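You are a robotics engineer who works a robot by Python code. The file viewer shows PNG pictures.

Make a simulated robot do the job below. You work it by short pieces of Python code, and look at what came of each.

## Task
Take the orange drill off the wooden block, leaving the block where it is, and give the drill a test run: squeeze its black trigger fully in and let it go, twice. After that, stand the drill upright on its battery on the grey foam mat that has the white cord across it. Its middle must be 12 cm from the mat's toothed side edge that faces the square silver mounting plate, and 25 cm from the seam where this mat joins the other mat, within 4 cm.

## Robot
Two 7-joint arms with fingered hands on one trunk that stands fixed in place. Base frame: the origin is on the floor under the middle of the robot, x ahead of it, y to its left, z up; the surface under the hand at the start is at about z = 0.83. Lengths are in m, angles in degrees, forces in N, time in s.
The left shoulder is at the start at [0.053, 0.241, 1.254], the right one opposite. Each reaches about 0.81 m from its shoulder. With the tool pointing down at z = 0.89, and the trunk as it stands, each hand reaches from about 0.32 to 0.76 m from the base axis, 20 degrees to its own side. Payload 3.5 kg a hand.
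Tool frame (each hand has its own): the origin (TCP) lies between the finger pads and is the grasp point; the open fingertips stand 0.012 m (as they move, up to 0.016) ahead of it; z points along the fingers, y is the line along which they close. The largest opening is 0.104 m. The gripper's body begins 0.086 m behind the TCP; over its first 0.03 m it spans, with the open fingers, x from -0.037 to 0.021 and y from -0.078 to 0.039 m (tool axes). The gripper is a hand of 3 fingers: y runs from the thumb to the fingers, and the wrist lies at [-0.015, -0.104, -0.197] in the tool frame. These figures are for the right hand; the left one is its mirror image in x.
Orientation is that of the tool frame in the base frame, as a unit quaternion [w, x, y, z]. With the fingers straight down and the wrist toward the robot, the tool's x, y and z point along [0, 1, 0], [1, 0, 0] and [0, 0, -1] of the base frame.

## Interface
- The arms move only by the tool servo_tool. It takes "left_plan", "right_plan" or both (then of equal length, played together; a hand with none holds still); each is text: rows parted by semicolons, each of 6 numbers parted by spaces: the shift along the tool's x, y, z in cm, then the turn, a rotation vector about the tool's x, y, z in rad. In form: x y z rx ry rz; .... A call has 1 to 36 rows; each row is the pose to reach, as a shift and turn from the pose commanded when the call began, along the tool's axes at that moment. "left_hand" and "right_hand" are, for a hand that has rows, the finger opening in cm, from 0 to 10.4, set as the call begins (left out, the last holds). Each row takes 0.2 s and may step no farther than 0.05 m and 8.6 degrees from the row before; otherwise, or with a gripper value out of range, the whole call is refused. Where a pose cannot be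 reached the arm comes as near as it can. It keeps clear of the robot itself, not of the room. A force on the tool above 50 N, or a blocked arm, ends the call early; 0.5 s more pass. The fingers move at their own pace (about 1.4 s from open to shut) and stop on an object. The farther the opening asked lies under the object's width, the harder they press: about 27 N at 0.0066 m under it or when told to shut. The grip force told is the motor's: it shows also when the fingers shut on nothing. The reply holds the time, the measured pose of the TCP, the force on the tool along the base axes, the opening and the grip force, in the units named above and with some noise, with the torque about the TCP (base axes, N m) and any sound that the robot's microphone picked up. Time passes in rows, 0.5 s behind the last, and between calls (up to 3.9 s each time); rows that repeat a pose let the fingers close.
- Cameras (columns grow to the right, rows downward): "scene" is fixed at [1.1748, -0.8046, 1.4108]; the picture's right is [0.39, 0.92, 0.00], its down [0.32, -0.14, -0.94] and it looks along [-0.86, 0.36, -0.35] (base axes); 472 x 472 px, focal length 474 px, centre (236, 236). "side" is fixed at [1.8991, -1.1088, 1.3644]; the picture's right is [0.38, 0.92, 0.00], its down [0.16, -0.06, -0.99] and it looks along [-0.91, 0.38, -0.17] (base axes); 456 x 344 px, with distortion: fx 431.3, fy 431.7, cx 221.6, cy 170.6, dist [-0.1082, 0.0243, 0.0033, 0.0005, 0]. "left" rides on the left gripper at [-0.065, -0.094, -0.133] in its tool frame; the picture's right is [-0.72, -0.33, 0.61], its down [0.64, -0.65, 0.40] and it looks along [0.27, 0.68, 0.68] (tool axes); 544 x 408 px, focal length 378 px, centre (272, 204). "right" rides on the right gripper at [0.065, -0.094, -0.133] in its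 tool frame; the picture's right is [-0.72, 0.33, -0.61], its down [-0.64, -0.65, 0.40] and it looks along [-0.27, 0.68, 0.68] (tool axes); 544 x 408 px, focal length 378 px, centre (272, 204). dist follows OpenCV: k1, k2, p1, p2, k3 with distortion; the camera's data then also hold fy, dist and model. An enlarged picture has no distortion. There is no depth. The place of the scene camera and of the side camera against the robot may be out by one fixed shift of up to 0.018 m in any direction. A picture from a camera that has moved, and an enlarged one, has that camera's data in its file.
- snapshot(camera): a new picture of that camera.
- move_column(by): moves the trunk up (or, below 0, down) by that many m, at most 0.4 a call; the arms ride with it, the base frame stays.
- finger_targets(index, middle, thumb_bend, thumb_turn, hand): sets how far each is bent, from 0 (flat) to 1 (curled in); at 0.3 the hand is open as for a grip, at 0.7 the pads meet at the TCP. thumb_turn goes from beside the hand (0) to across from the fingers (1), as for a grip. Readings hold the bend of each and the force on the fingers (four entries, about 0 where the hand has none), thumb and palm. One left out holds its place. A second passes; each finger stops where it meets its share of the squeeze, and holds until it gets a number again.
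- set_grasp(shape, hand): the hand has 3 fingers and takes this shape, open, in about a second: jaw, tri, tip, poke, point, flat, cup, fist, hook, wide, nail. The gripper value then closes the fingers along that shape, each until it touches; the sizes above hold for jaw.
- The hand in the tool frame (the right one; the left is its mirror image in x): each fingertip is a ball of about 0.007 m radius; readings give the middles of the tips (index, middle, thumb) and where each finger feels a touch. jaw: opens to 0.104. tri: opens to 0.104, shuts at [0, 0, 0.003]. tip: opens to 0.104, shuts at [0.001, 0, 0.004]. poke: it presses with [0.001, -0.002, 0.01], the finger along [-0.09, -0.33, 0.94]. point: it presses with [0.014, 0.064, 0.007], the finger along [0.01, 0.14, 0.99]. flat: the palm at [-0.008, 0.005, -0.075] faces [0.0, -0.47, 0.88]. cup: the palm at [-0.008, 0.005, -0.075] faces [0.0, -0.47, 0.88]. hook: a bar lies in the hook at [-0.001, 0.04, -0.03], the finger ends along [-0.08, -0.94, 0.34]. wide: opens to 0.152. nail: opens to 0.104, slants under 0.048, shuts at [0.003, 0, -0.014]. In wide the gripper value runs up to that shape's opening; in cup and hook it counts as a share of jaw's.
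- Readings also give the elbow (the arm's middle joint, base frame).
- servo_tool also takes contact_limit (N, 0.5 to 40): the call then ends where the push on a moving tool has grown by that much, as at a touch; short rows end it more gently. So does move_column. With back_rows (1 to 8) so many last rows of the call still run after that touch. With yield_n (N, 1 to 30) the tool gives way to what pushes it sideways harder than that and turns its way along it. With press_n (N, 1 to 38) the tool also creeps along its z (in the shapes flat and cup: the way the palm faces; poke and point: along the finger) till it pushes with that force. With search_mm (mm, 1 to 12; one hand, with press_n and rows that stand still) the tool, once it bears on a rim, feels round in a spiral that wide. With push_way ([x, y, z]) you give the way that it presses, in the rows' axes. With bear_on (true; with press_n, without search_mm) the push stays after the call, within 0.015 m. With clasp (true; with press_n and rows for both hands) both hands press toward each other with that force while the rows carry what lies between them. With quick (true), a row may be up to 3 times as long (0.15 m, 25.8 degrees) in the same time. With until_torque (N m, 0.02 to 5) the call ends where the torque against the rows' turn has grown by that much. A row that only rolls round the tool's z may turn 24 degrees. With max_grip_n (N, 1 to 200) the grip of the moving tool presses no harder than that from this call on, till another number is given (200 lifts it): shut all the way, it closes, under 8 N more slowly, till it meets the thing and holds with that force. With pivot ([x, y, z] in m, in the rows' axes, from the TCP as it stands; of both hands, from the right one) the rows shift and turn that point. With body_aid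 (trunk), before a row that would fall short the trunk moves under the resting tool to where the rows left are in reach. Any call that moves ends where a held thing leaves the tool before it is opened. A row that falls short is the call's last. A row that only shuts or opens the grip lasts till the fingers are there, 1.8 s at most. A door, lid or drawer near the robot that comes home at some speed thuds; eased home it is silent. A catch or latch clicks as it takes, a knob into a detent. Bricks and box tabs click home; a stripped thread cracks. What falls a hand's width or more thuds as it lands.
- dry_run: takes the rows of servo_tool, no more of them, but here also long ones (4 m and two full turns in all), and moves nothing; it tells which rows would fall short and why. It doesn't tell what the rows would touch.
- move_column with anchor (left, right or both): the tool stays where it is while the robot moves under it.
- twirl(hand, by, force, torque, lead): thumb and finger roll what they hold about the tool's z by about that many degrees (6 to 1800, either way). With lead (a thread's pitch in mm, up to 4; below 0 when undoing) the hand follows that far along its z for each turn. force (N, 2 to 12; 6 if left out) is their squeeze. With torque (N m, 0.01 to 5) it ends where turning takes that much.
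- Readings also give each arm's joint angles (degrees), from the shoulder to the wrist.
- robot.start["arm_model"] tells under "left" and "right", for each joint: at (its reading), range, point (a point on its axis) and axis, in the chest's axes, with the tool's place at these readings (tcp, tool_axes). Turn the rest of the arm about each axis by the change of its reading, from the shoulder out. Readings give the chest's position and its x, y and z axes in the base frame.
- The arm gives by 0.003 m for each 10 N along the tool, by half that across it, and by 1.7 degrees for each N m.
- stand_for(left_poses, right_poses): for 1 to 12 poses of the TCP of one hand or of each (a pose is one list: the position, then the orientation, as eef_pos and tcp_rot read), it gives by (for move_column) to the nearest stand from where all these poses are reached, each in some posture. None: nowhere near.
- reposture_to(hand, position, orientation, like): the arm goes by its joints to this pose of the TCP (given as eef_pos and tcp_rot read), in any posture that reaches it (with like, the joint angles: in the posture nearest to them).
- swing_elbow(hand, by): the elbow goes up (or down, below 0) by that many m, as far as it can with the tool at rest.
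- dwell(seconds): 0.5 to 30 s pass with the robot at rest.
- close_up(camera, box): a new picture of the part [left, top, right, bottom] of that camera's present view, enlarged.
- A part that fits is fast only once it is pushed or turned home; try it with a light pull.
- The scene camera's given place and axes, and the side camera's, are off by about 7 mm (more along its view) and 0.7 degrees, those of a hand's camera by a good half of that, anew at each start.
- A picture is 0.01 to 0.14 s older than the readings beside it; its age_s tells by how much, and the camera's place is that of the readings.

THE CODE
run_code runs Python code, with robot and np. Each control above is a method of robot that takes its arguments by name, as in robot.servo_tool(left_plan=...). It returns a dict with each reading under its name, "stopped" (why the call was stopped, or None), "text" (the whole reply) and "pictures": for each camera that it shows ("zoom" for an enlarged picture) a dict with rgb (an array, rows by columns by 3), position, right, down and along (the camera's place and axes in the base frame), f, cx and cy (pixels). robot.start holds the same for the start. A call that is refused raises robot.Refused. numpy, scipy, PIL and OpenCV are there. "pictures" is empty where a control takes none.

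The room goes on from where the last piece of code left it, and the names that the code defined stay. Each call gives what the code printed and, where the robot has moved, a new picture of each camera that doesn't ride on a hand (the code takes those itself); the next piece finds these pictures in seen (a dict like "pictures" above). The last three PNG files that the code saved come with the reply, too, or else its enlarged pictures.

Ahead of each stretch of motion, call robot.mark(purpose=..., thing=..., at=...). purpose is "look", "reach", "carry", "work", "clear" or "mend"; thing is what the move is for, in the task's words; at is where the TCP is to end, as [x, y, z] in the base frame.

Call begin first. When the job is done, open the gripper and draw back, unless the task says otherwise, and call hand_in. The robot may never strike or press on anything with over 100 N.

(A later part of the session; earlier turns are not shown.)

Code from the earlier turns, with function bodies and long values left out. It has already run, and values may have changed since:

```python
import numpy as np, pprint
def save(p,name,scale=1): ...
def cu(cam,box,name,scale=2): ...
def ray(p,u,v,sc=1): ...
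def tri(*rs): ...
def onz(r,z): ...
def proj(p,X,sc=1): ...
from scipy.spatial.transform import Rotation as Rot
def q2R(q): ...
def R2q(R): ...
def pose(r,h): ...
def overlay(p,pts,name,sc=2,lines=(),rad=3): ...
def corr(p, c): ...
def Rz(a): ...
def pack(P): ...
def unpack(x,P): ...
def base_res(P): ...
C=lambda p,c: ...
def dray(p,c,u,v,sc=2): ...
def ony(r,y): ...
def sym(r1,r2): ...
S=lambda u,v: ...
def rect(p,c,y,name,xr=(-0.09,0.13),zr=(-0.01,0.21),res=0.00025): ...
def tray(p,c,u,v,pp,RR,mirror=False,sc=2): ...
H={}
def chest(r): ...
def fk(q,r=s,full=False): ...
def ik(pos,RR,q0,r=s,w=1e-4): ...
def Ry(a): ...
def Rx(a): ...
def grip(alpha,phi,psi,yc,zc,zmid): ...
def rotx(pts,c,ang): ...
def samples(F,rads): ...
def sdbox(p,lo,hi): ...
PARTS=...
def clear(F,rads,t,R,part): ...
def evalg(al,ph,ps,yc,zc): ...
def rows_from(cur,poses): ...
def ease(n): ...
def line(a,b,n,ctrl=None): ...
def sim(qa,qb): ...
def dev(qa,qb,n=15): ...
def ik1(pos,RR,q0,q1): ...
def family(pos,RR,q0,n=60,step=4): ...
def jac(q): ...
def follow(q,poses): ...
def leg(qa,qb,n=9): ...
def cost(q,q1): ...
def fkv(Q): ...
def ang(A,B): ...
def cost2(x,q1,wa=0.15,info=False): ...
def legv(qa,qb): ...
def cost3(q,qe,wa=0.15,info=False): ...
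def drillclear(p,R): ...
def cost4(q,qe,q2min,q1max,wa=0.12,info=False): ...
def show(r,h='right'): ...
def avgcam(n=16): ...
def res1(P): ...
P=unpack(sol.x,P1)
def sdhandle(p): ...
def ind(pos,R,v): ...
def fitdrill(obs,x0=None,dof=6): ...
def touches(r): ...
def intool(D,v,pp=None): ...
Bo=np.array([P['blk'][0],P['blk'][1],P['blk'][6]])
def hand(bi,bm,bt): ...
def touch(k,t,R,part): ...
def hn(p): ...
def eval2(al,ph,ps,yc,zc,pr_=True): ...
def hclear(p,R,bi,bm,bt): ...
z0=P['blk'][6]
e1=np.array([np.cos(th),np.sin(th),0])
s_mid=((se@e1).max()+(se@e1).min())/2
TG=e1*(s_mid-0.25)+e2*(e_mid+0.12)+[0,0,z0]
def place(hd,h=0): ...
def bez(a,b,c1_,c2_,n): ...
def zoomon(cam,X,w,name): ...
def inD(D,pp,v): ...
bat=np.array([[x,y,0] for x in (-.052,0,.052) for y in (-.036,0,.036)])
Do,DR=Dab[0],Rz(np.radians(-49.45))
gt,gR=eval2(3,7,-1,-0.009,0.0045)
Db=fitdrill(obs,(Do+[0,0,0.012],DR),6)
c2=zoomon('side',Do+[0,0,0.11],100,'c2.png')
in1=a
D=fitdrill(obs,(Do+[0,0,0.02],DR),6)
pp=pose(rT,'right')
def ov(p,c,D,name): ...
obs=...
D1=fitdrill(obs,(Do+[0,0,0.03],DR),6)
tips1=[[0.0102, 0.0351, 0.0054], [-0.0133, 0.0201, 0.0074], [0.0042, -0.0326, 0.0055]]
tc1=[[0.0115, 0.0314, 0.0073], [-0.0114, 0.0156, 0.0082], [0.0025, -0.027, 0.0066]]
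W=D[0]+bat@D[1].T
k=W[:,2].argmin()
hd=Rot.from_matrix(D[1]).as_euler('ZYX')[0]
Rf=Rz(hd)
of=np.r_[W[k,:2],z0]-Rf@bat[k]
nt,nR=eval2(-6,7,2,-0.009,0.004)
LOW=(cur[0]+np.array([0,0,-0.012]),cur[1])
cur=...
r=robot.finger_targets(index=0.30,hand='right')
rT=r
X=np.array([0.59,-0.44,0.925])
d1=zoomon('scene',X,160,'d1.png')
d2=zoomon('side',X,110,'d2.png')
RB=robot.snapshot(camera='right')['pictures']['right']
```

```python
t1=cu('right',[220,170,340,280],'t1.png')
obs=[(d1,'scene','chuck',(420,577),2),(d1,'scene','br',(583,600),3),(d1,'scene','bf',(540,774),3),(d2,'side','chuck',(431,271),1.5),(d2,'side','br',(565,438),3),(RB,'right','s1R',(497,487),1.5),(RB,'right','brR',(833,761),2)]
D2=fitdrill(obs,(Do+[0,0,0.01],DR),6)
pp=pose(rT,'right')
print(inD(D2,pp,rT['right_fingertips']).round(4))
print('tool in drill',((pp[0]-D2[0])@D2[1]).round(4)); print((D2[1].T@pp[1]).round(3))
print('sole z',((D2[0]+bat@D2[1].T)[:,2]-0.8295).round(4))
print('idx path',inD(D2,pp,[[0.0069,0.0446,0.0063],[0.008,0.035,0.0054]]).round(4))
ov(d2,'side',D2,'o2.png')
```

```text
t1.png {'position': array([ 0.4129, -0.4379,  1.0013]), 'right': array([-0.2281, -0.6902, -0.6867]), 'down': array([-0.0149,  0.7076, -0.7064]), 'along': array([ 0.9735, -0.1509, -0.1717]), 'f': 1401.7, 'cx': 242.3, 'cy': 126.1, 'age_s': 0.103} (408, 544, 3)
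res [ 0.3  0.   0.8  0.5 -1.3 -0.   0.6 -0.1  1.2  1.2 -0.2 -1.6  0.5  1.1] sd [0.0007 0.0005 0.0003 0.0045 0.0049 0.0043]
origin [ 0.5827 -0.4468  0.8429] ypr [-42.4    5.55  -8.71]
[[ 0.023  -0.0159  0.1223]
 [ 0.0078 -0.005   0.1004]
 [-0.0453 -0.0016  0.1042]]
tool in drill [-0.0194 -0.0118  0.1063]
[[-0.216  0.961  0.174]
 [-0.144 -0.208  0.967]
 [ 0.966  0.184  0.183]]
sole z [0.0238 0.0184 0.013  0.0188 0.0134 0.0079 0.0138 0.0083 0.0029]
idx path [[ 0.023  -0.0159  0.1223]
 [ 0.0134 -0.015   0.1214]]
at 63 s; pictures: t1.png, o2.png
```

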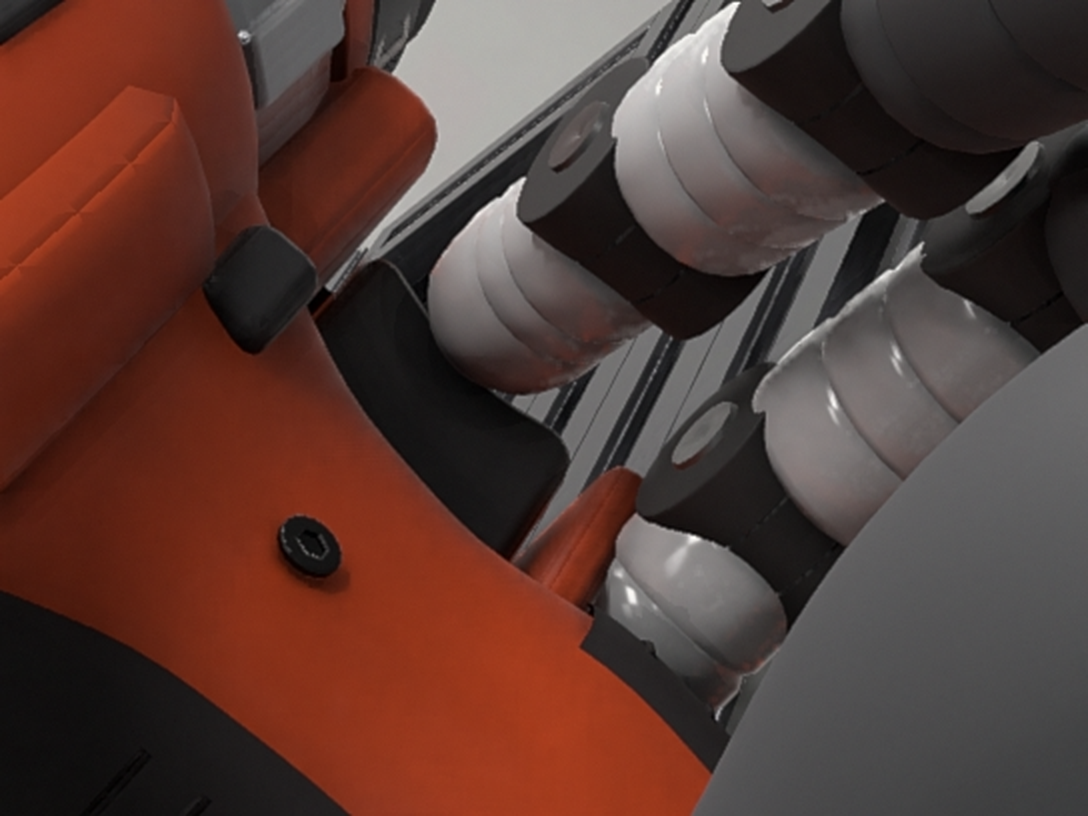

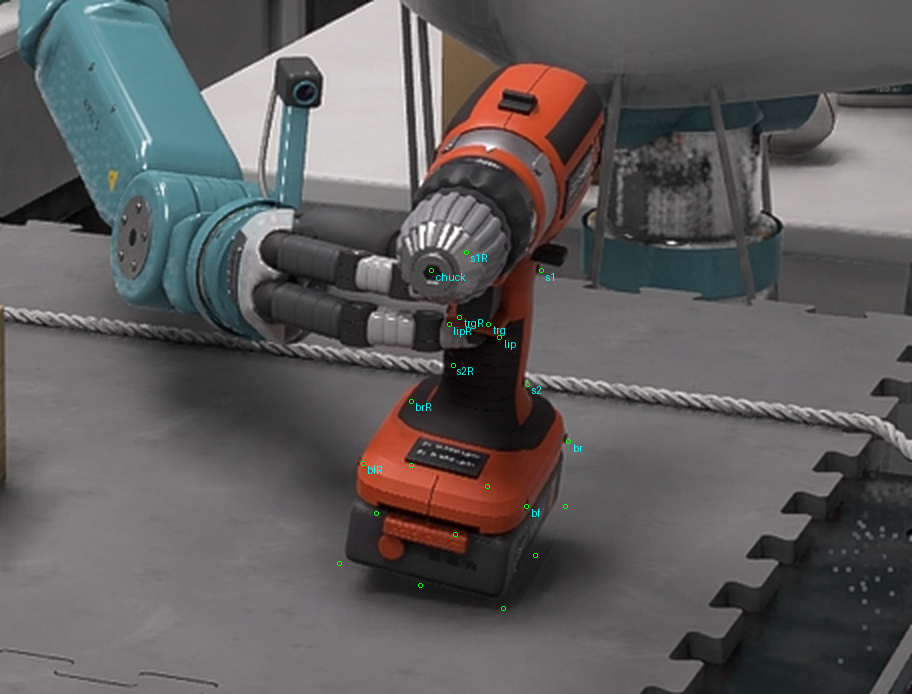

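```python
tp=inD(D2,pp,rT['right_fingertips'])
W=D2[0]+bat@D2[1].T;k=W[:,2].argmin();hd=Rot.from_matrix(D2[1]).as_euler('ZYX')[0]
Rf=Rz(hd); zm=0.8293; of=np.r_[W[k,:2],zm]-Rf@bat[k]; print('flat',of,np.degrees(hd),'seam',s_mid-(of[:2]@e1[:2]))
piv=W[k]; m0=D2[0]+D2[1]@tp[1]; rv=Rot.from_matrix(Rf@D2[1].T).as_rotvec(); drop=zm-W[k,2]
pth=[]
us=ease(8)
for u in us:
    a_=min(1,u/0.18); t=np.clip((u-0.12)/0.80,0,1)
    m=piv+Rot.from_rotvec(rv*t).as_matrix()@(m0-piv)
    pth.append((cur[0]+m-m0+np.array([0,0,drop*a_-0.0015*a_-0.003*u**2]),cur[1]))
for p,_ in pth: print(((p-cur[0])*1e3).round(1))
print('end TCP',pth[-1][0],'wrist z',(pth[-1][0]+cur[1]@[-0.015,-0.104,-0.197])[2]-zm)
robot.mark(purpose='mend',thing='orange drill',at=[round(float(v),3) for v in pth[-1][0]])
r=robot.servo_tool(right_plan=rows_from(cur,pth)); show(r); rT=r
if r['stopped'] is None: cur=pth[-1]
if r['stopped'] is None and r['right_wrist_force'][2]>-3:
    r=robot.finger_targets(index=0.24,middle=0.48,thumb_bend=0.38,thumb_turn=0.96,hand='right'); show(r); rT=r
Dn=(of,Rf)
d1=zoomon('scene',Dn[0]+[0,0,0.09],150,'d1.png')
d2=zoomon('side',Dn[0]+[0,0,0.09],100,'d2.png')
RB=robot.snapshot(camera='right')['pictures']['right']; save(RB,'RB.png',2)
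```

```text
flat [ 0.5819 -0.4465  0.8293] -42.403989513801456 seam 0.1748282947332369
[ 0.   0.  -2.2]
[-2.  -0.5 -5.5]
[-5.3 -1.3 -7.1]
[-8.9 -2.2 -9.1]
[-12.4  -3.1 -11.4]
[-15.6  -3.9 -13.8]
[-18.2  -4.5 -15.9]
[-18.3  -4.6 -16.5]
end TCP [ 0.5618 -0.443   0.9344] wrist z 0.07297241650730102
t 64.5 stopped None
  eef_pos [0.5618, -0.4438, 0.9348]
  tcp_rot [-0.184, 0.645, 0.266, 0.692]
  wrist_force [-0.9, -0.1, -2.4]
  ft_torque [-0.11, -0.06, -0.03]
  width 0.067
  grip_force 8.7
  bend [0.33, 0.54, 0.63, 0.96]
  finger forces [0.0, 9.7, 0.0, 0.1, 8.7, 0.1]
  fingertips [[0.0081, 0.0551, 0.0045], [-0.0118, 0.0242, 0.0084], [0.007, -0.0261, 0.0064]]
  joint angles [9.3, 41.7, -14.3, 66.7, 32.4, 28.6, 97.1]
  elbow [0.0972, -0.4363, 1.0269]
  >> right_touch: [-, [-0.0112, 0.0205, 0.009], [0.0061, -0.0229, 0.0065]]
  >> right joints allow a turn about the tool's z of: [50.0, -30.0]
t 66.6 stopped None
  eef_pos [0.562, -0.4435, 0.9343]
  tcp_rot [-0.187, 0.648, 0.264, 0.69]
  wrist_force [-0.7, -0.5, -0.7]
  ft_torque [0.03, -0.02, -0.03]
  width 0.1089
  grip_force 0.4
  bend [0.24, 0.44, 0.35, 0.95]
  finger forces [0.0, 0.9, 0.1, 0.0, 0.1, 0.0]
  fingertips [[0.0069, 0.0659, -0.0001], [-0.0116, 0.0372, 0.0104], [0.0066, -0.0584, 0.0019]]
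  joint angles [9.4, 41.7, -14.5, 66.7, 32.5, 28.4, 97.3]
  elbow [0.0972, -0.4363, 1.0269]
  >> right_mean force: [-0.25, -0.17, -1.45]
  >> right_touch: [-, [-0.0069, 0.0363, 0.0085], -]
d1.png {'position': array([ 1.1748, -0.8046,  1.4108]), 'right': array([0.3889, 0.9213, 0.    ]), 'down': array([ 0.3245, -0.137 , -0.9359]), 'along': array([-0.8623,  0.3639, -0.3522]), 'f': 1491.1, 'cx': 56.6, 'cy': -163.6, 'age_s': 0.105} (472, 472, 3)
d2.png {'position': array([ 1.8991, -1.1088,  1.3644]), 'right': array([0.3823, 0.924 , 0.    ]), 'down': array([ 0.1563, -0.0647, -0.9856]), 'along': array([-0.9107,  0.3768, -0.1692]), 'f': 1953.3, 'cx': 89.1, 'cy': -69.5, 'age_s': 0.118} (347, 456, 3)
at 67 s; pictures: scene, side, d1.png, d2.png, RB.png
```

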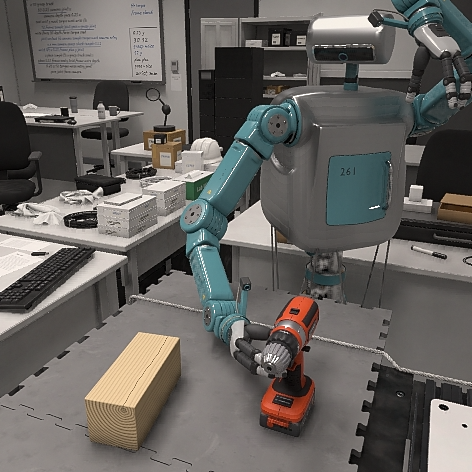

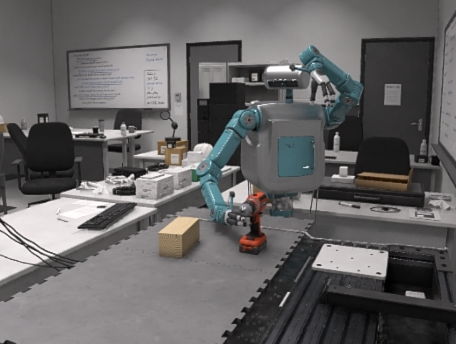

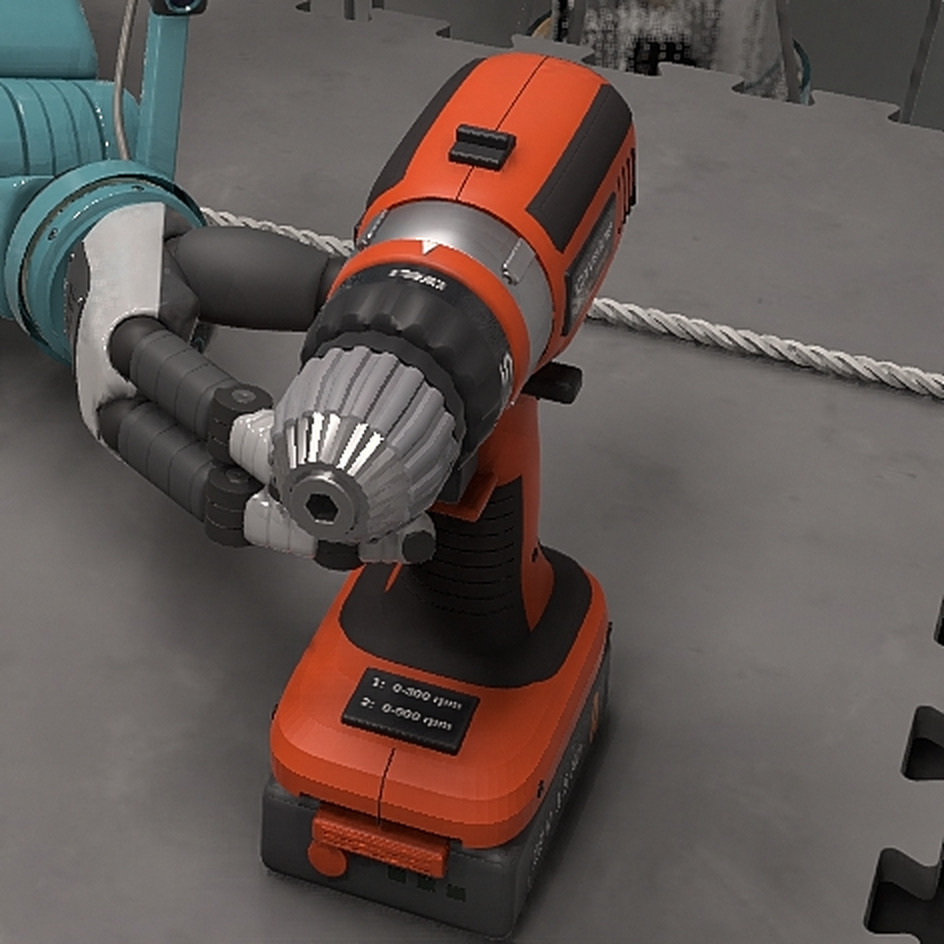

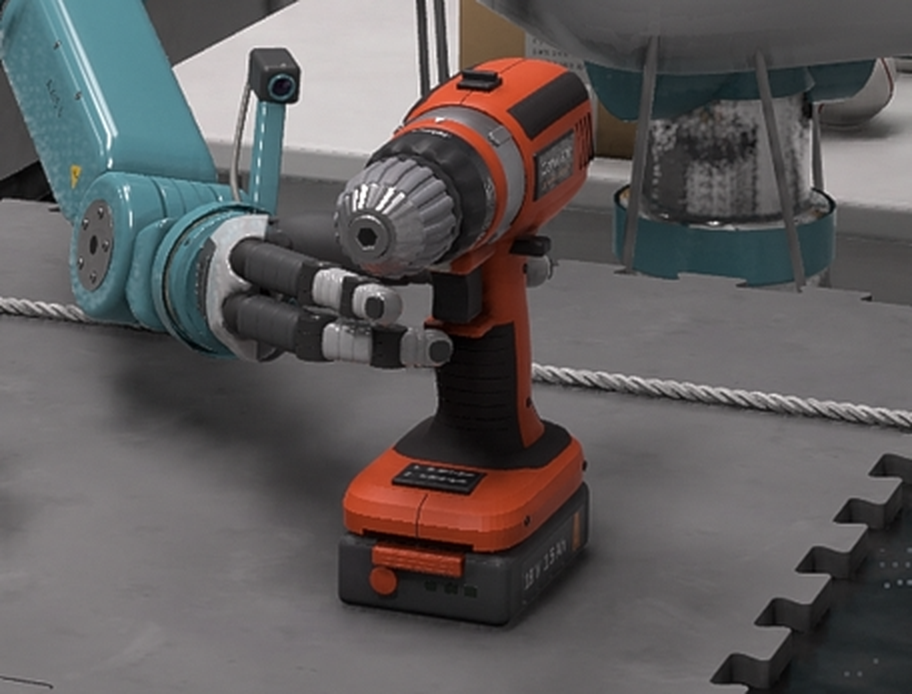

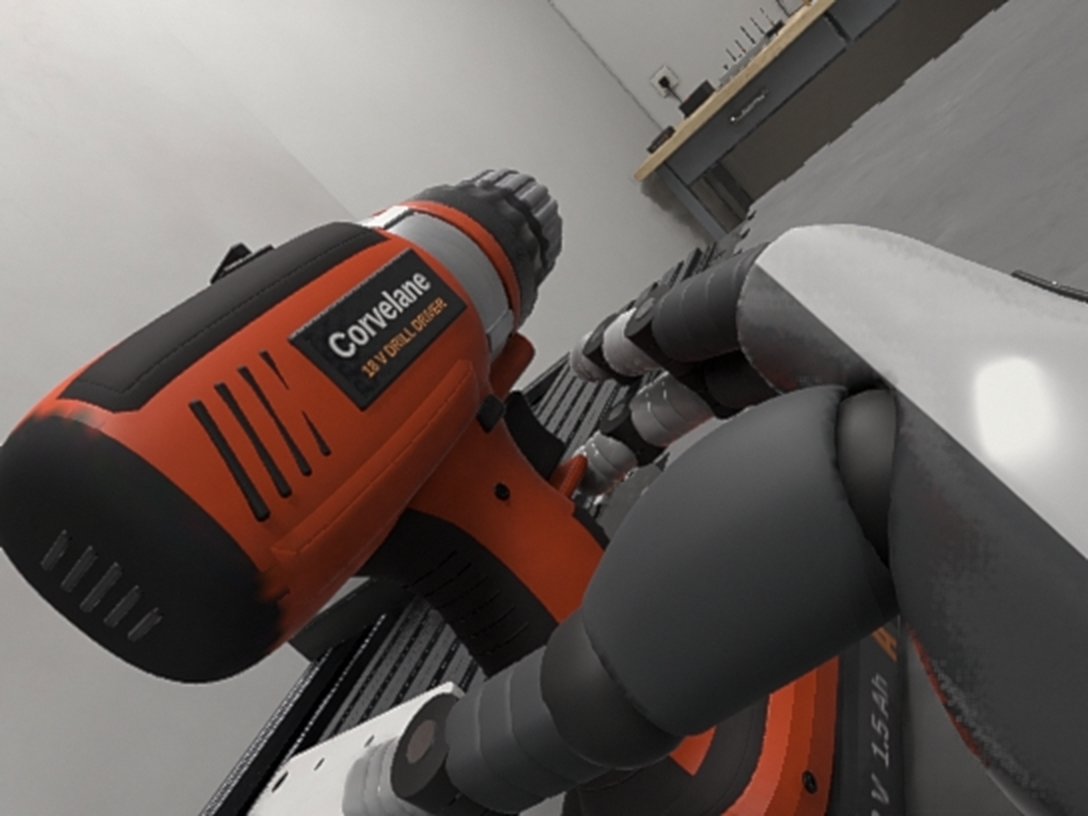

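```python
obs=[(d1,'scene','bf',(541,789),2),(d1,'scene','s2',(535,555),2),(d1,'scene','br',(610,627),2),(d1,'scene','chuck',(321,507),2),(d1,'scene','lip',(474,519),3),
(d2,'side','s1',(525,267),3),(d2,'side','s2',(529,401),2),(d2,'side','bf',(527,521),1.5),(d2,'side','br',(585,465),2),(d2,'side','chuck',(367,237),2),(RB,'right','s1R',(503,491),3),(RB,'right','brR',(810,782),3)]
Da=fitdrill(obs,Dn,3);Dab=fitdrill(obs,Dn,6)
pp=pose(rT,'right')
print('tips',inD(Dab,pp,rT['right_fingertips']).round(4),'touch',inD(Dab,pp,rT['right_touch'][1]).round(4))
print('tool in drill',Dab[1].T@(cur[0]-Dab[0]),Rot.from_matrix(Dab[1].T@cur[1]@np.array([[0,1,0],[0,0,1],[1,0,0]],float).T).as_euler('XYZ',degrees=True))
print('sole z',((Dab[0]+bat@Dab[1].T)[:,2]-0.8293).round(4))
for a in [(-5,7,2.5,-0.009,0.004)]:
    t,R=eval2(*a); print('   ',t,Da[0]+Da[1]@t-cur[0],np.degrees(ang(Da[1]@R,cur[1])))
t1=cu('right',[220,170,340,280],'t1.png')
d3=zoomon('side',Dn[0]+[0,0,0.11],45,'d3.png')
```

```text
res [-0.9 -0.4  0.6 -0.3 -0.3  1.   0.6 -2.1  0.4  0.7  0.8  0.6  0.9  0.9
  0.3  0.3  0.4  1.   0.3 -1.4  0.8 -1.7  0.8 -0.4] sd [0.0003 0.0002 0.0032]
origin [ 0.5808 -0.4481  0.8293] ypr [-46.19   0.     0.  ]
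res [-0.8 -0.7  0.7 -0.9 -0.2  0.1  0.  -0.3  0.4  0.8  0.8  0.6  0.9  0.6
  0.4  0.4  0.5  0.5 -0.  -0.2  0.8 -1.8  0.6  0.2] sd [0.0006 0.0003 0.0003 0.0034 0.0045 0.0042]
origin [ 0.5802 -0.4476  0.8293] ypr [-46.22   0.41  -0.03]
tips [[ 0.0477 -0.018   0.1202]
 [ 0.0231 -0.0042  0.0984]
 [-0.0744 -0.0019  0.104 ]] touch [ 0.0214 -0.006   0.1029]
tool in drill [-0.0168 -0.0101  0.105 ] [ 0.6363 -7.452  -6.2452]
sole z [ 0.0004  0.0003  0.0003 -0.     -0.     -0.     -0.0004 -0.0004 -0.0004]
(-5, 7, 2.5, -0.009, 0.004) bm 0.59 2 [14.  4. 96.] bt 0.48 2 [-44.  -5. 105.] cone 3 2 bi 0.43 0.51 [ 22.   8. 115.] lipm 0.4 sweep 0.0 ulip 2.8 wrist 0.089
    [-0.0076 -0.0027  0.1057] [ 0.0119 -0.0016  0.0006] 12.065056100553928
t1.png {'position': array([ 0.3937, -0.4424,  0.9854]), 'right': array([-0.2242, -0.6915, -0.6868]), 'down': array([-0.0112,  0.7065, -0.7076]), 'along': array([ 0.9744, -0.1511, -0.1662]), 'f': 1401.7, 'cx': 242.3, 'cy': 126.1, 'age_s': 0.099} (408, 544, 3)
d3.png {'position': array([ 1.8991, -1.1088,  1.3644]), 'right': array([0.3823, 0.924 , 0.    ]), 'down': array([ 0.1563, -0.0647, -0.9856]), 'along': array([-0.9107,  0.3768, -0.1692]), 'f': 4252.5, 'cx': -67.8, 'cy': -299.2, 'age_s': 0.118} (347, 456, 3)
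at 67 s; pictures: t1.png, d3.png
```

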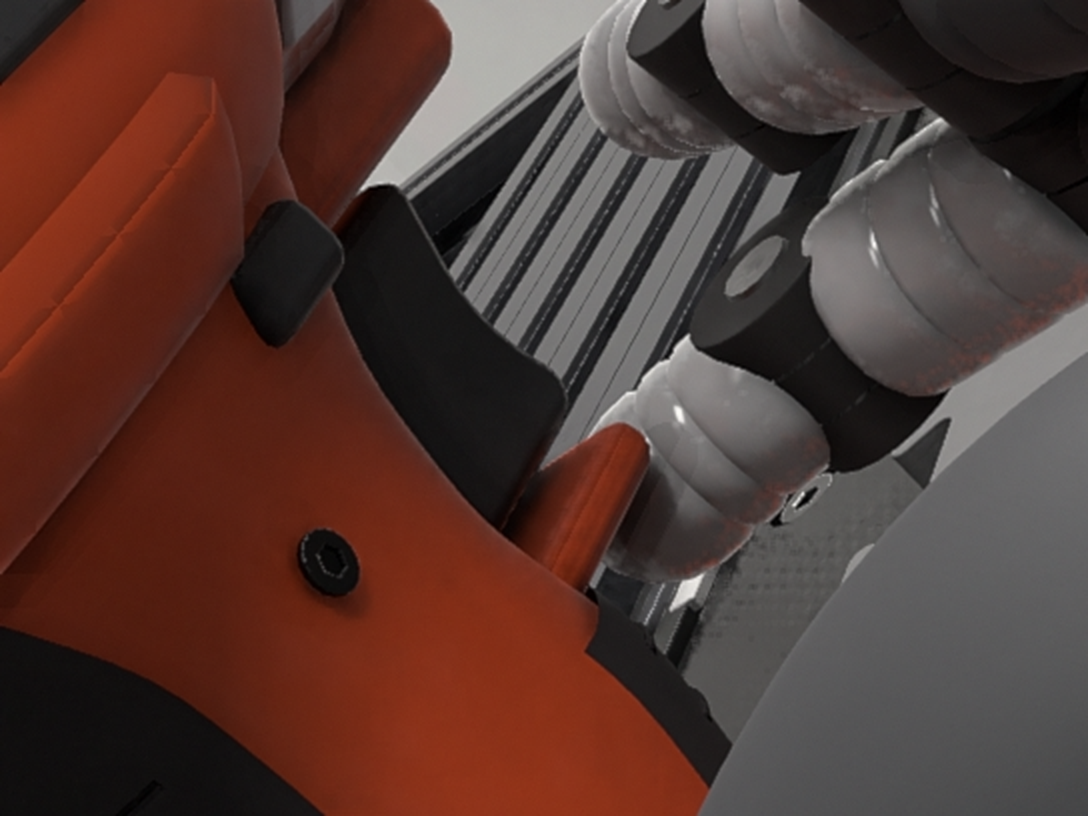

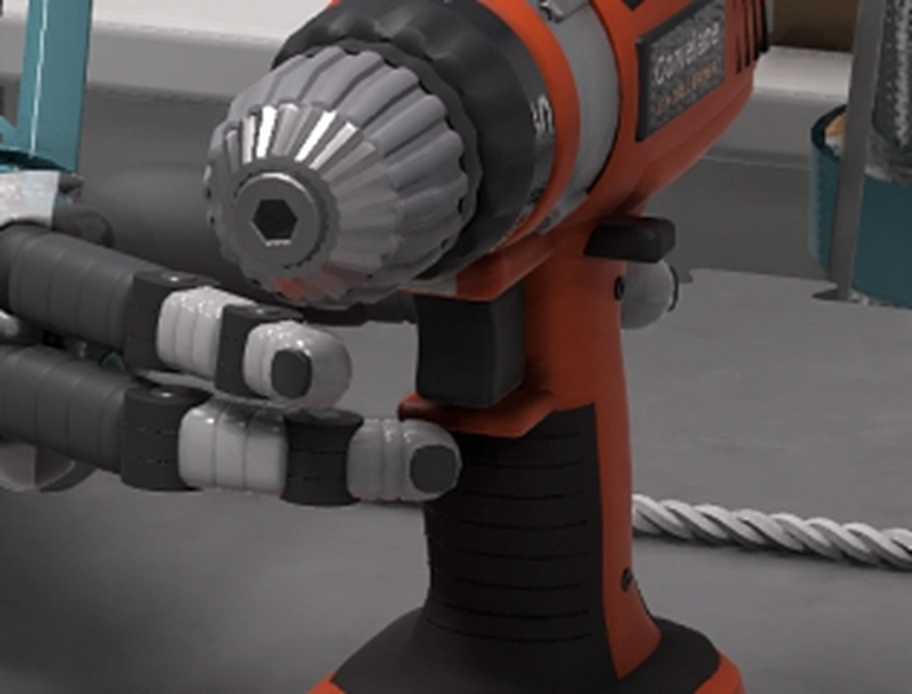

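```python
Do,DR=np.r_[(Da[0][:2]+Dab[0][:2])/2,0.8293],Rz(np.radians(-46.2))
gt,gR=eval2(-5,7,2.5,-0.009,0.0042)
G4=(Do+DR@gt+np.array([0,0,-0.0012]),DR@gR); print(G4[0],G4[0]-cur[0])
robot.mark(purpose='mend',thing='orange drill',at=[round(float(v),3) for v in G4[0]])
pth=line(cur,G4,5,ctrl=(cur[0]+G4[0])/2+np.array([0,0,-0.003])+0.002*DR[:,0])
r=robot.servo_tool(right_plan=rows_from(cur,pth)); print(r['stopped'],r['right_finger forces'],r['right_eef_pos'])
if r['stopped'] is None:
    cur=G4
    r=robot.finger_targets(index=0.36,middle=0.55,thumb_bend=0.44,thumb_turn=0.96,hand='right')
show(r); rT=r
print(ind(*pose(r,'right'),r['right_fingertips']).round(4))
d3=zoomon('side',Do+[0,0,0.11],45,'d3.png')
t1=cu('right',[220,170,340,280],'t1.png')
```

```text
(-5, 7, 2.5, -0.009, 0.0042) bm 0.59 2 [14.  4. 96.] bt 0.48 2 [-44.  -5. 105.] cone 4 2 bi 0.43 0.51 [ 22.   7. 115.] lipm 0.4 sweep 0.0 ulip 2.8 wrist 0.089
[ 0.5732 -0.4444  0.9338] [ 0.0114 -0.0014 -0.0006]
None [0.0, 0.1, 0.0, 0.0, 0.1, 0.0] [0.5734, -0.4451, 0.9336]
t 69.2 stopped None
  eef_pos [0.5735, -0.4454, 0.9335]
  tcp_rot [-0.244, 0.643, 0.338, 0.643]
  wrist_force [0.2, 0.5, 0.9]
  ft_torque [0.01, -0.01, 0.0]
  width 0.0848
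  grip_force 0.1
  bend [0.31, 0.55, 0.44, 0.96]
  finger forces [0.0, 0.1, 0.0, 0.1, 0.1, 0.0]
  fingertips [[0.0062, 0.0569, 0.0034], [-0.0107, 0.0276, 0.0044], [0.006, -0.0416, 0.0025]]
  joint angles [22.1, 49.7, -33.2, 54.9, 23.7, 36.8, 115.1]
  elbow [0.1335, -0.4578, 1.0657]
  >> right_mean force: [0.02, -0.09, 0.08]
[[ 0.0486  0.0053  0.117 ]
 [ 0.0217  0.003   0.0967]
 [-0.0487 -0.0043  0.105 ]]
d3.png {'position': array([ 1.8991, -1.1088,  1.3644]), 'right': array([0.3823, 0.924 , 0.    ]), 'down': array([ 0.1563, -0.0647, -0.9856]), 'along': array([-0.9107,  0.3768, -0.1692]), 'f': 4351.2, 'cx': -74.6, 'cy': -304.8, 'age_s': 0.127} (347, 456, 3)
t1.png {'position': array([ 0.4118, -0.4738,  0.9941]), 'right': array([-0.1227, -0.7594, -0.6389]), 'down': array([-0.1874,  0.6499, -0.7365]), 'along': array([ 0.9746,  0.0293, -0.222 ]), 'f': 1401.7, 'cx': 242.3, 'cy': 126.1, 'age_s': 0.107} (408, 544, 3)
at 69 s; pictures: scene, side, d3.png, t1.png
```

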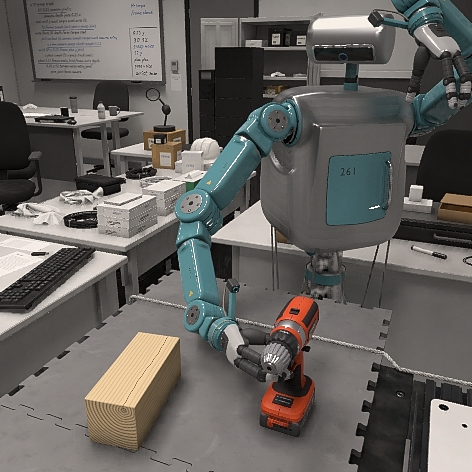

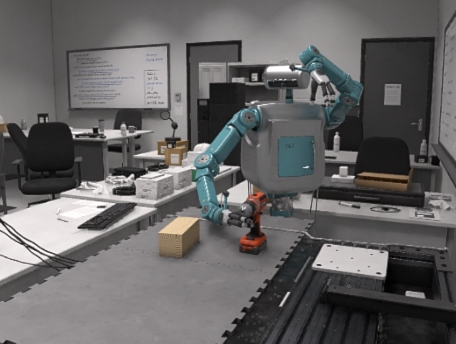

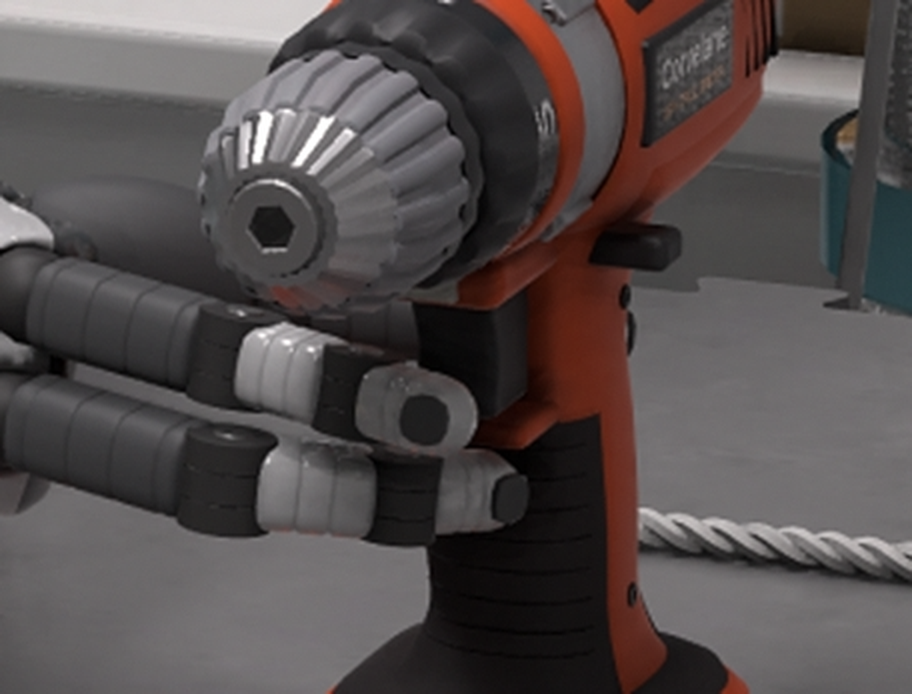

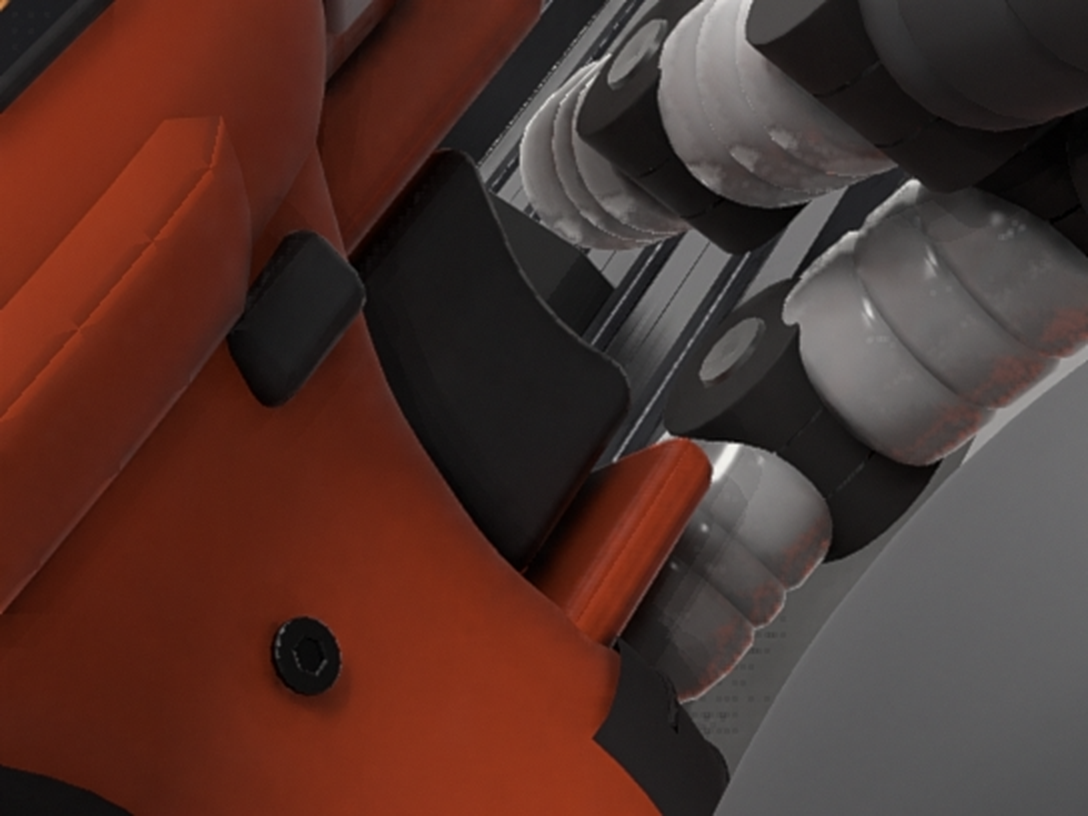

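```python
r=robot.finger_targets(middle=0.68,thumb_bend=0.64,hand='right'); show(r)
print(ind(*pose(r,'right'),r['right_fingertips']).round(4))
ff=r['right_finger forces']
if ff[1]>8 and ff[4]>8:
    up=(cur[0]+np.array([0,0,0.030]),cur[1])
    robot.mark(purpose='carry',thing='orange drill',at=[round(float(v),3) for v in up[0]])
    r=robot.servo_tool(right_plan=rows_from(cur,line(cur,up,4))); show(r)
    if r['stopped'] is None: cur=up
rT=r
d2=zoomon('side',Do+[0,0,0.11],100,'d2.png')
t1=cu('right',[220,170,340,280],'t1.png')
RB=robot.snapshot(camera='right')['pictures']['right']; save(RB,'RB.png',2)
```

```text
t 70.5 stopped None
  eef_pos [0.5715, -0.4438, 0.9354]
  tcp_rot [-0.245, 0.642, 0.337, 0.643]
  wrist_force [-4.8, 1.0, 1.6]
  ft_torque [0.09, 0.09, -0.03]
  width 0.0657
  grip_force 17.5
  bend [0.32, 0.53, 0.65, 0.99]
  finger forces [0.4, 15.0, 0.0, 0.0, 19.1, 0.1]
  fingertips [[0.0064, 0.0558, 0.0042], [-0.0125, 0.0266, 0.0082], [0.0025, -0.0248, 0.0059]]
  joint angles [21.9, 49.8, -33.1, 55.2, 23.9, 36.7, 115.0]
  elbow [0.1344, -0.4618, 1.0645]
  >> right_mean force: [-2.68, 1.41, 0.49]
  >> right_touch: [-, [-0.0122, 0.0215, 0.0083], [0.0015, -0.0204, 0.0061]]
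[[ 0.0449  0.0057  0.1189]
 [ 0.018   0.0063  0.0964]
 [-0.0345  0.0001  0.1053]]
t 71.7 stopped None
  eef_pos [0.5748, -0.4444, 0.963]
  tcp_rot [-0.247, 0.645, 0.335, 0.641]
  wrist_force [-0.1, -0.8, -9.0]
  ft_torque [0.12, 0.23, 0.03]
  width 0.0644
  grip_force 17.3
  bend [0.31, 0.51, 0.66, 1.0]
  finger forces [0.7, 17.6, 0.0, 0.0, 16.4, 0.0]
  fingertips [[0.0064, 0.0558, 0.0042], [-0.0138, 0.0287, 0.0088], [0.0, -0.0232, 0.0059]]
  joint angles [19.1, 54.1, -30.4, 64.0, 26.3, 31.1, 114.8]
  elbow [0.1224, -0.4765, 1.0764]
  >> right_touch: [[0.0078, 0.0461, -0.0036], [-0.0125, 0.0261, 0.008], [-0.0008, -0.0173, 0.0059]]
  >> right joints allow a turn about the tool's z of: [40.0, -30.0]
d2.png {'position': array([ 1.8991, -1.1088,  1.3644]), 'right': array([0.3823, 0.924 , 0.    ]), 'down': array([ 0.1563, -0.0647, -0.9856]), 'along': array([-0.9107,  0.3768, -0.1692]), 'f': 1954.9, 'cx': 93.6, 'cy': -42.3, 'age_s': 0.118} (347, 456, 3)
t1.png {'position': array([ 0.4135, -0.4752,  1.0252]), 'right': array([-0.1278, -0.7545, -0.6438]), 'down': array([-0.1913,  0.6556, -0.7305]), 'along': array([ 0.9731,  0.0298, -0.2281]), 'f': 1401.7, 'cx': 242.3, 'cy': 126.1, 'age_s': 0.098} (408, 544, 3)
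at 72 s; pictures: scene, side, d2.png, t1.png, RB.png
```

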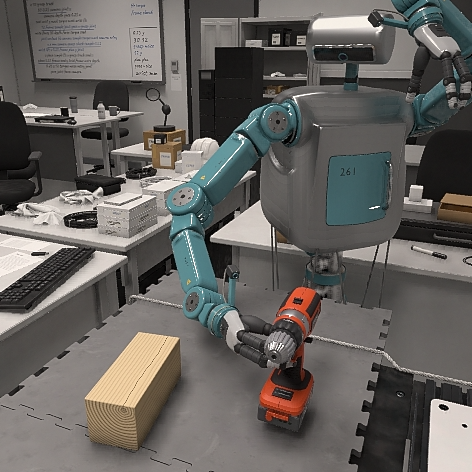

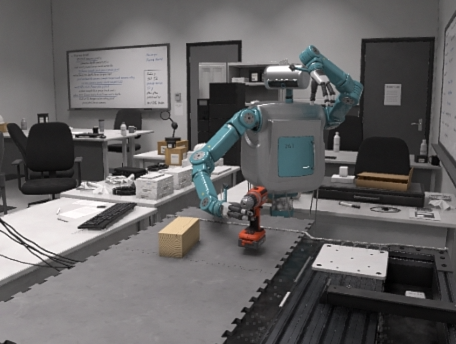

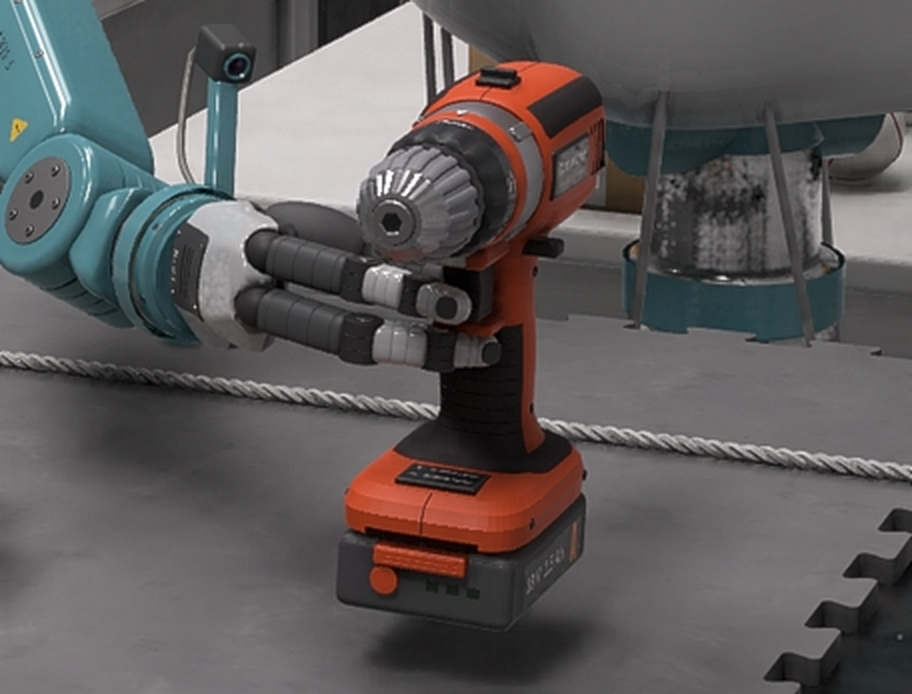

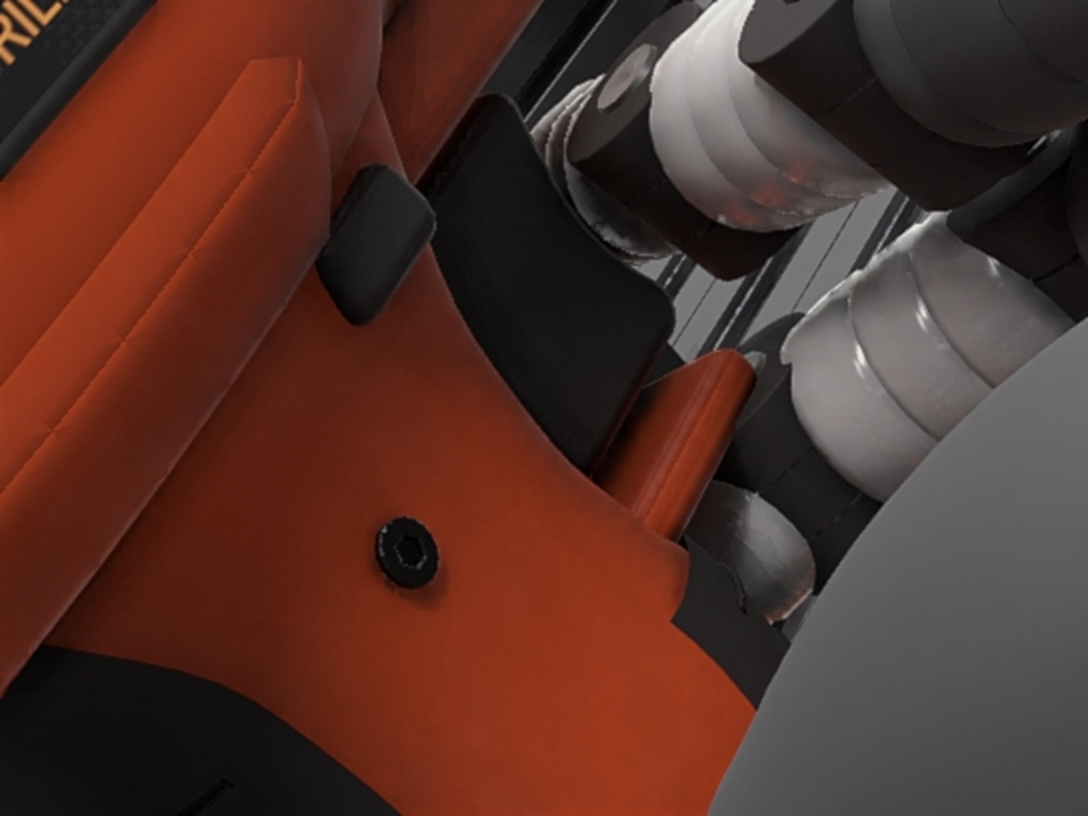

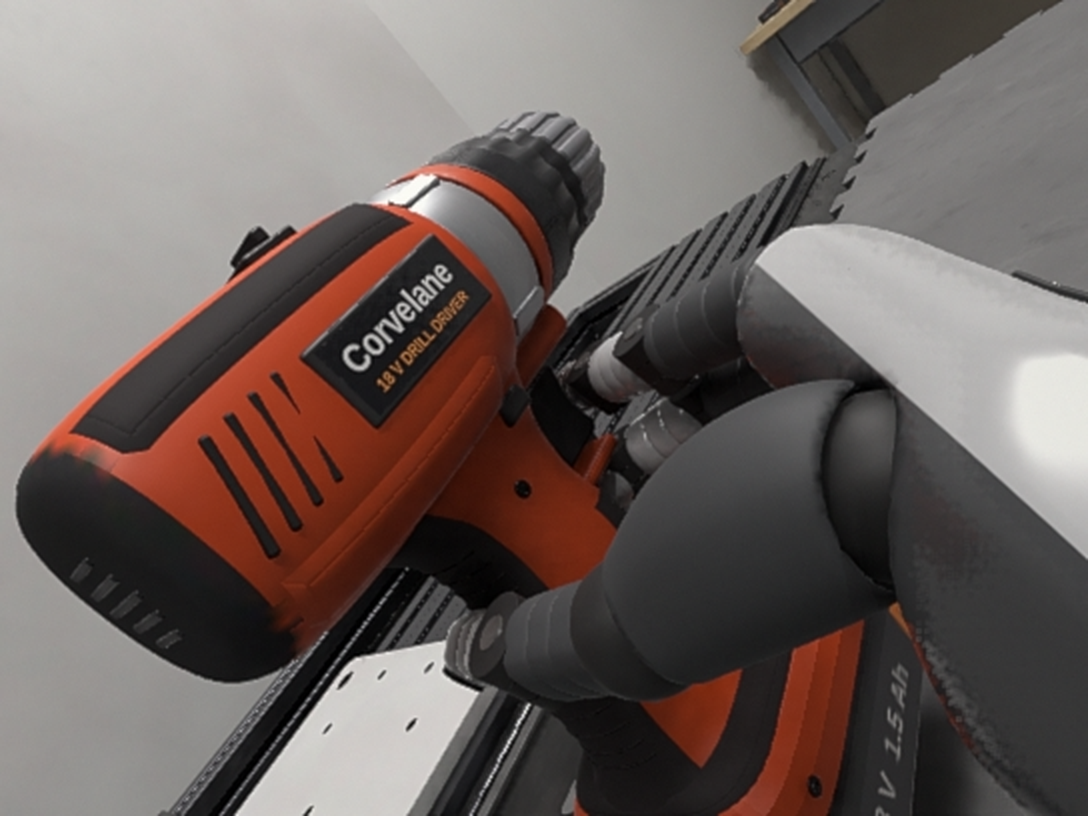

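```python
obs=[(d2,'side','s1',(535,271),3),(d2,'side','s2',(532,408),3),(d2,'side','bf',(532,524),1.5),(d2,'side','br',(584,474),3),(d2,'side','chuck',(391,222),2),(RB,'right','s1R',(523,489),2),(RB,'right','brR',(814,786),2)]
D3=fitdrill(obs,(Do+[0,0,0.025],DR),6)
pp=pose(rT,'right')
print('tips',inD(D3,pp,rT['right_fingertips']).round(4),'touch',inD(D3,pp,rT['right_touch']).round(4))
idx=inD(D3,pp,rT['right_fingertips'][0])
out2=t1
if -0.003<idx[1]<0.010 and 0.113<idx[2]<0.125:
    robot.mark(purpose='work',thing='black trigger',at=[round(float(v),3) for v in cur[0]])
    r=robot.finger_targets(index=0.64,hand='right'); show(r); rT=r
    in2=cu('right',[220,170,340,280],'in2.png')
    d2=zoomon('side',Do+[0,0,0.11],100,'d2.png')
    d3=zoomon('side',Do+[0,0,0.135],45,'d3.png')
```

```text
res [ 1.5  0.   1.  -0.1 -0.3  0.2  0.9  0.6  0.5 -0.9  0.6 -1.8  0.5  1.2] sd [0.0008 0.0005 0.0003 0.0047 0.0061 0.0054]
origin [ 0.5933 -0.4604  0.8556] ypr [-44.85  -1.65  -2.58]
tips [[ 0.0334  0.0011  0.1189]
 [ 0.0079  0.0039  0.0965]
 [-0.0447 -0.0021  0.1058]] touch [[ 0.0241 -0.0073  0.1196]
 [ 0.0052  0.003   0.0975]
 [-0.0388 -0.0017  0.1055]]
t 72.5 stopped None
  eef_pos [0.5738, -0.445, 0.9627]
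  tcp_rot [-0.247, 0.641, 0.339, 0.643]
  wrist_force [0.5, 0.1, -10.4]
  ft_torque [0.1, 0.07, -0.02]
  width 0.0719
  grip_force 13.6
  bend [0.31, 0.58, 0.58, 0.96]
  finger forces [0.0, 15.8, 0.0, 0.1, 10.5, 0.0]
  fingertips [[0.0072, 0.0571, 0.0031], [-0.0127, 0.0209, 0.0071], [0.0082, -0.0292, 0.004]]
  joint angles [19.3, 53.8, -30.6, 63.2, 26.0, 32.1, 114.8]
  elbow [0.1239, -0.4714, 1.0756]
  >> right_mean force: [-0.06, 0.01, -8.66]
  >> right_touch: [-, [-0.0108, 0.0164, 0.0076], [0.0056, -0.0245, 0.0049]]
in2.png {'position': array([ 0.411 , -0.4739,  1.0237]), 'right': array([-0.12  , -0.7564, -0.6429]), 'down': array([-0.1892,  0.6531, -0.7332]), 'along': array([ 0.9746,  0.0337, -0.2215]), 'f': 1401.7, 'cx': 242.3, 'cy': 126.1, 'age_s': 0.118} (408, 544, 3)
d2.png {'position': array([ 1.8991, -1.1088,  1.3644]), 'right': array([0.3823, 0.924 , 0.    ]), 'down': array([ 0.1563, -0.0647, -0.9856]), 'along': array([-0.9107,  0.3768, -0.1692]), 'f': 1954.9, 'cx': 93.6, 'cy': -42.3, 'age_s': 0.104} (347, 456, 3)
d3.png {'position': array([ 1.8991, -1.1088,  1.3644]), 'right': array([0.3823, 0.924 , 0.    ]), 'down': array([ 0.1563, -0.0647, -0.9856]), 'along': array([-0.9107,  0.3768, -0.1692]), 'f': 4263.1, 'cx': -68.1, 'cy': -231.3, 'age_s': 0.104} (347, 456, 3)
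at 73 s; pictures: scene, side, in2.png, d2.png, d3.png
```

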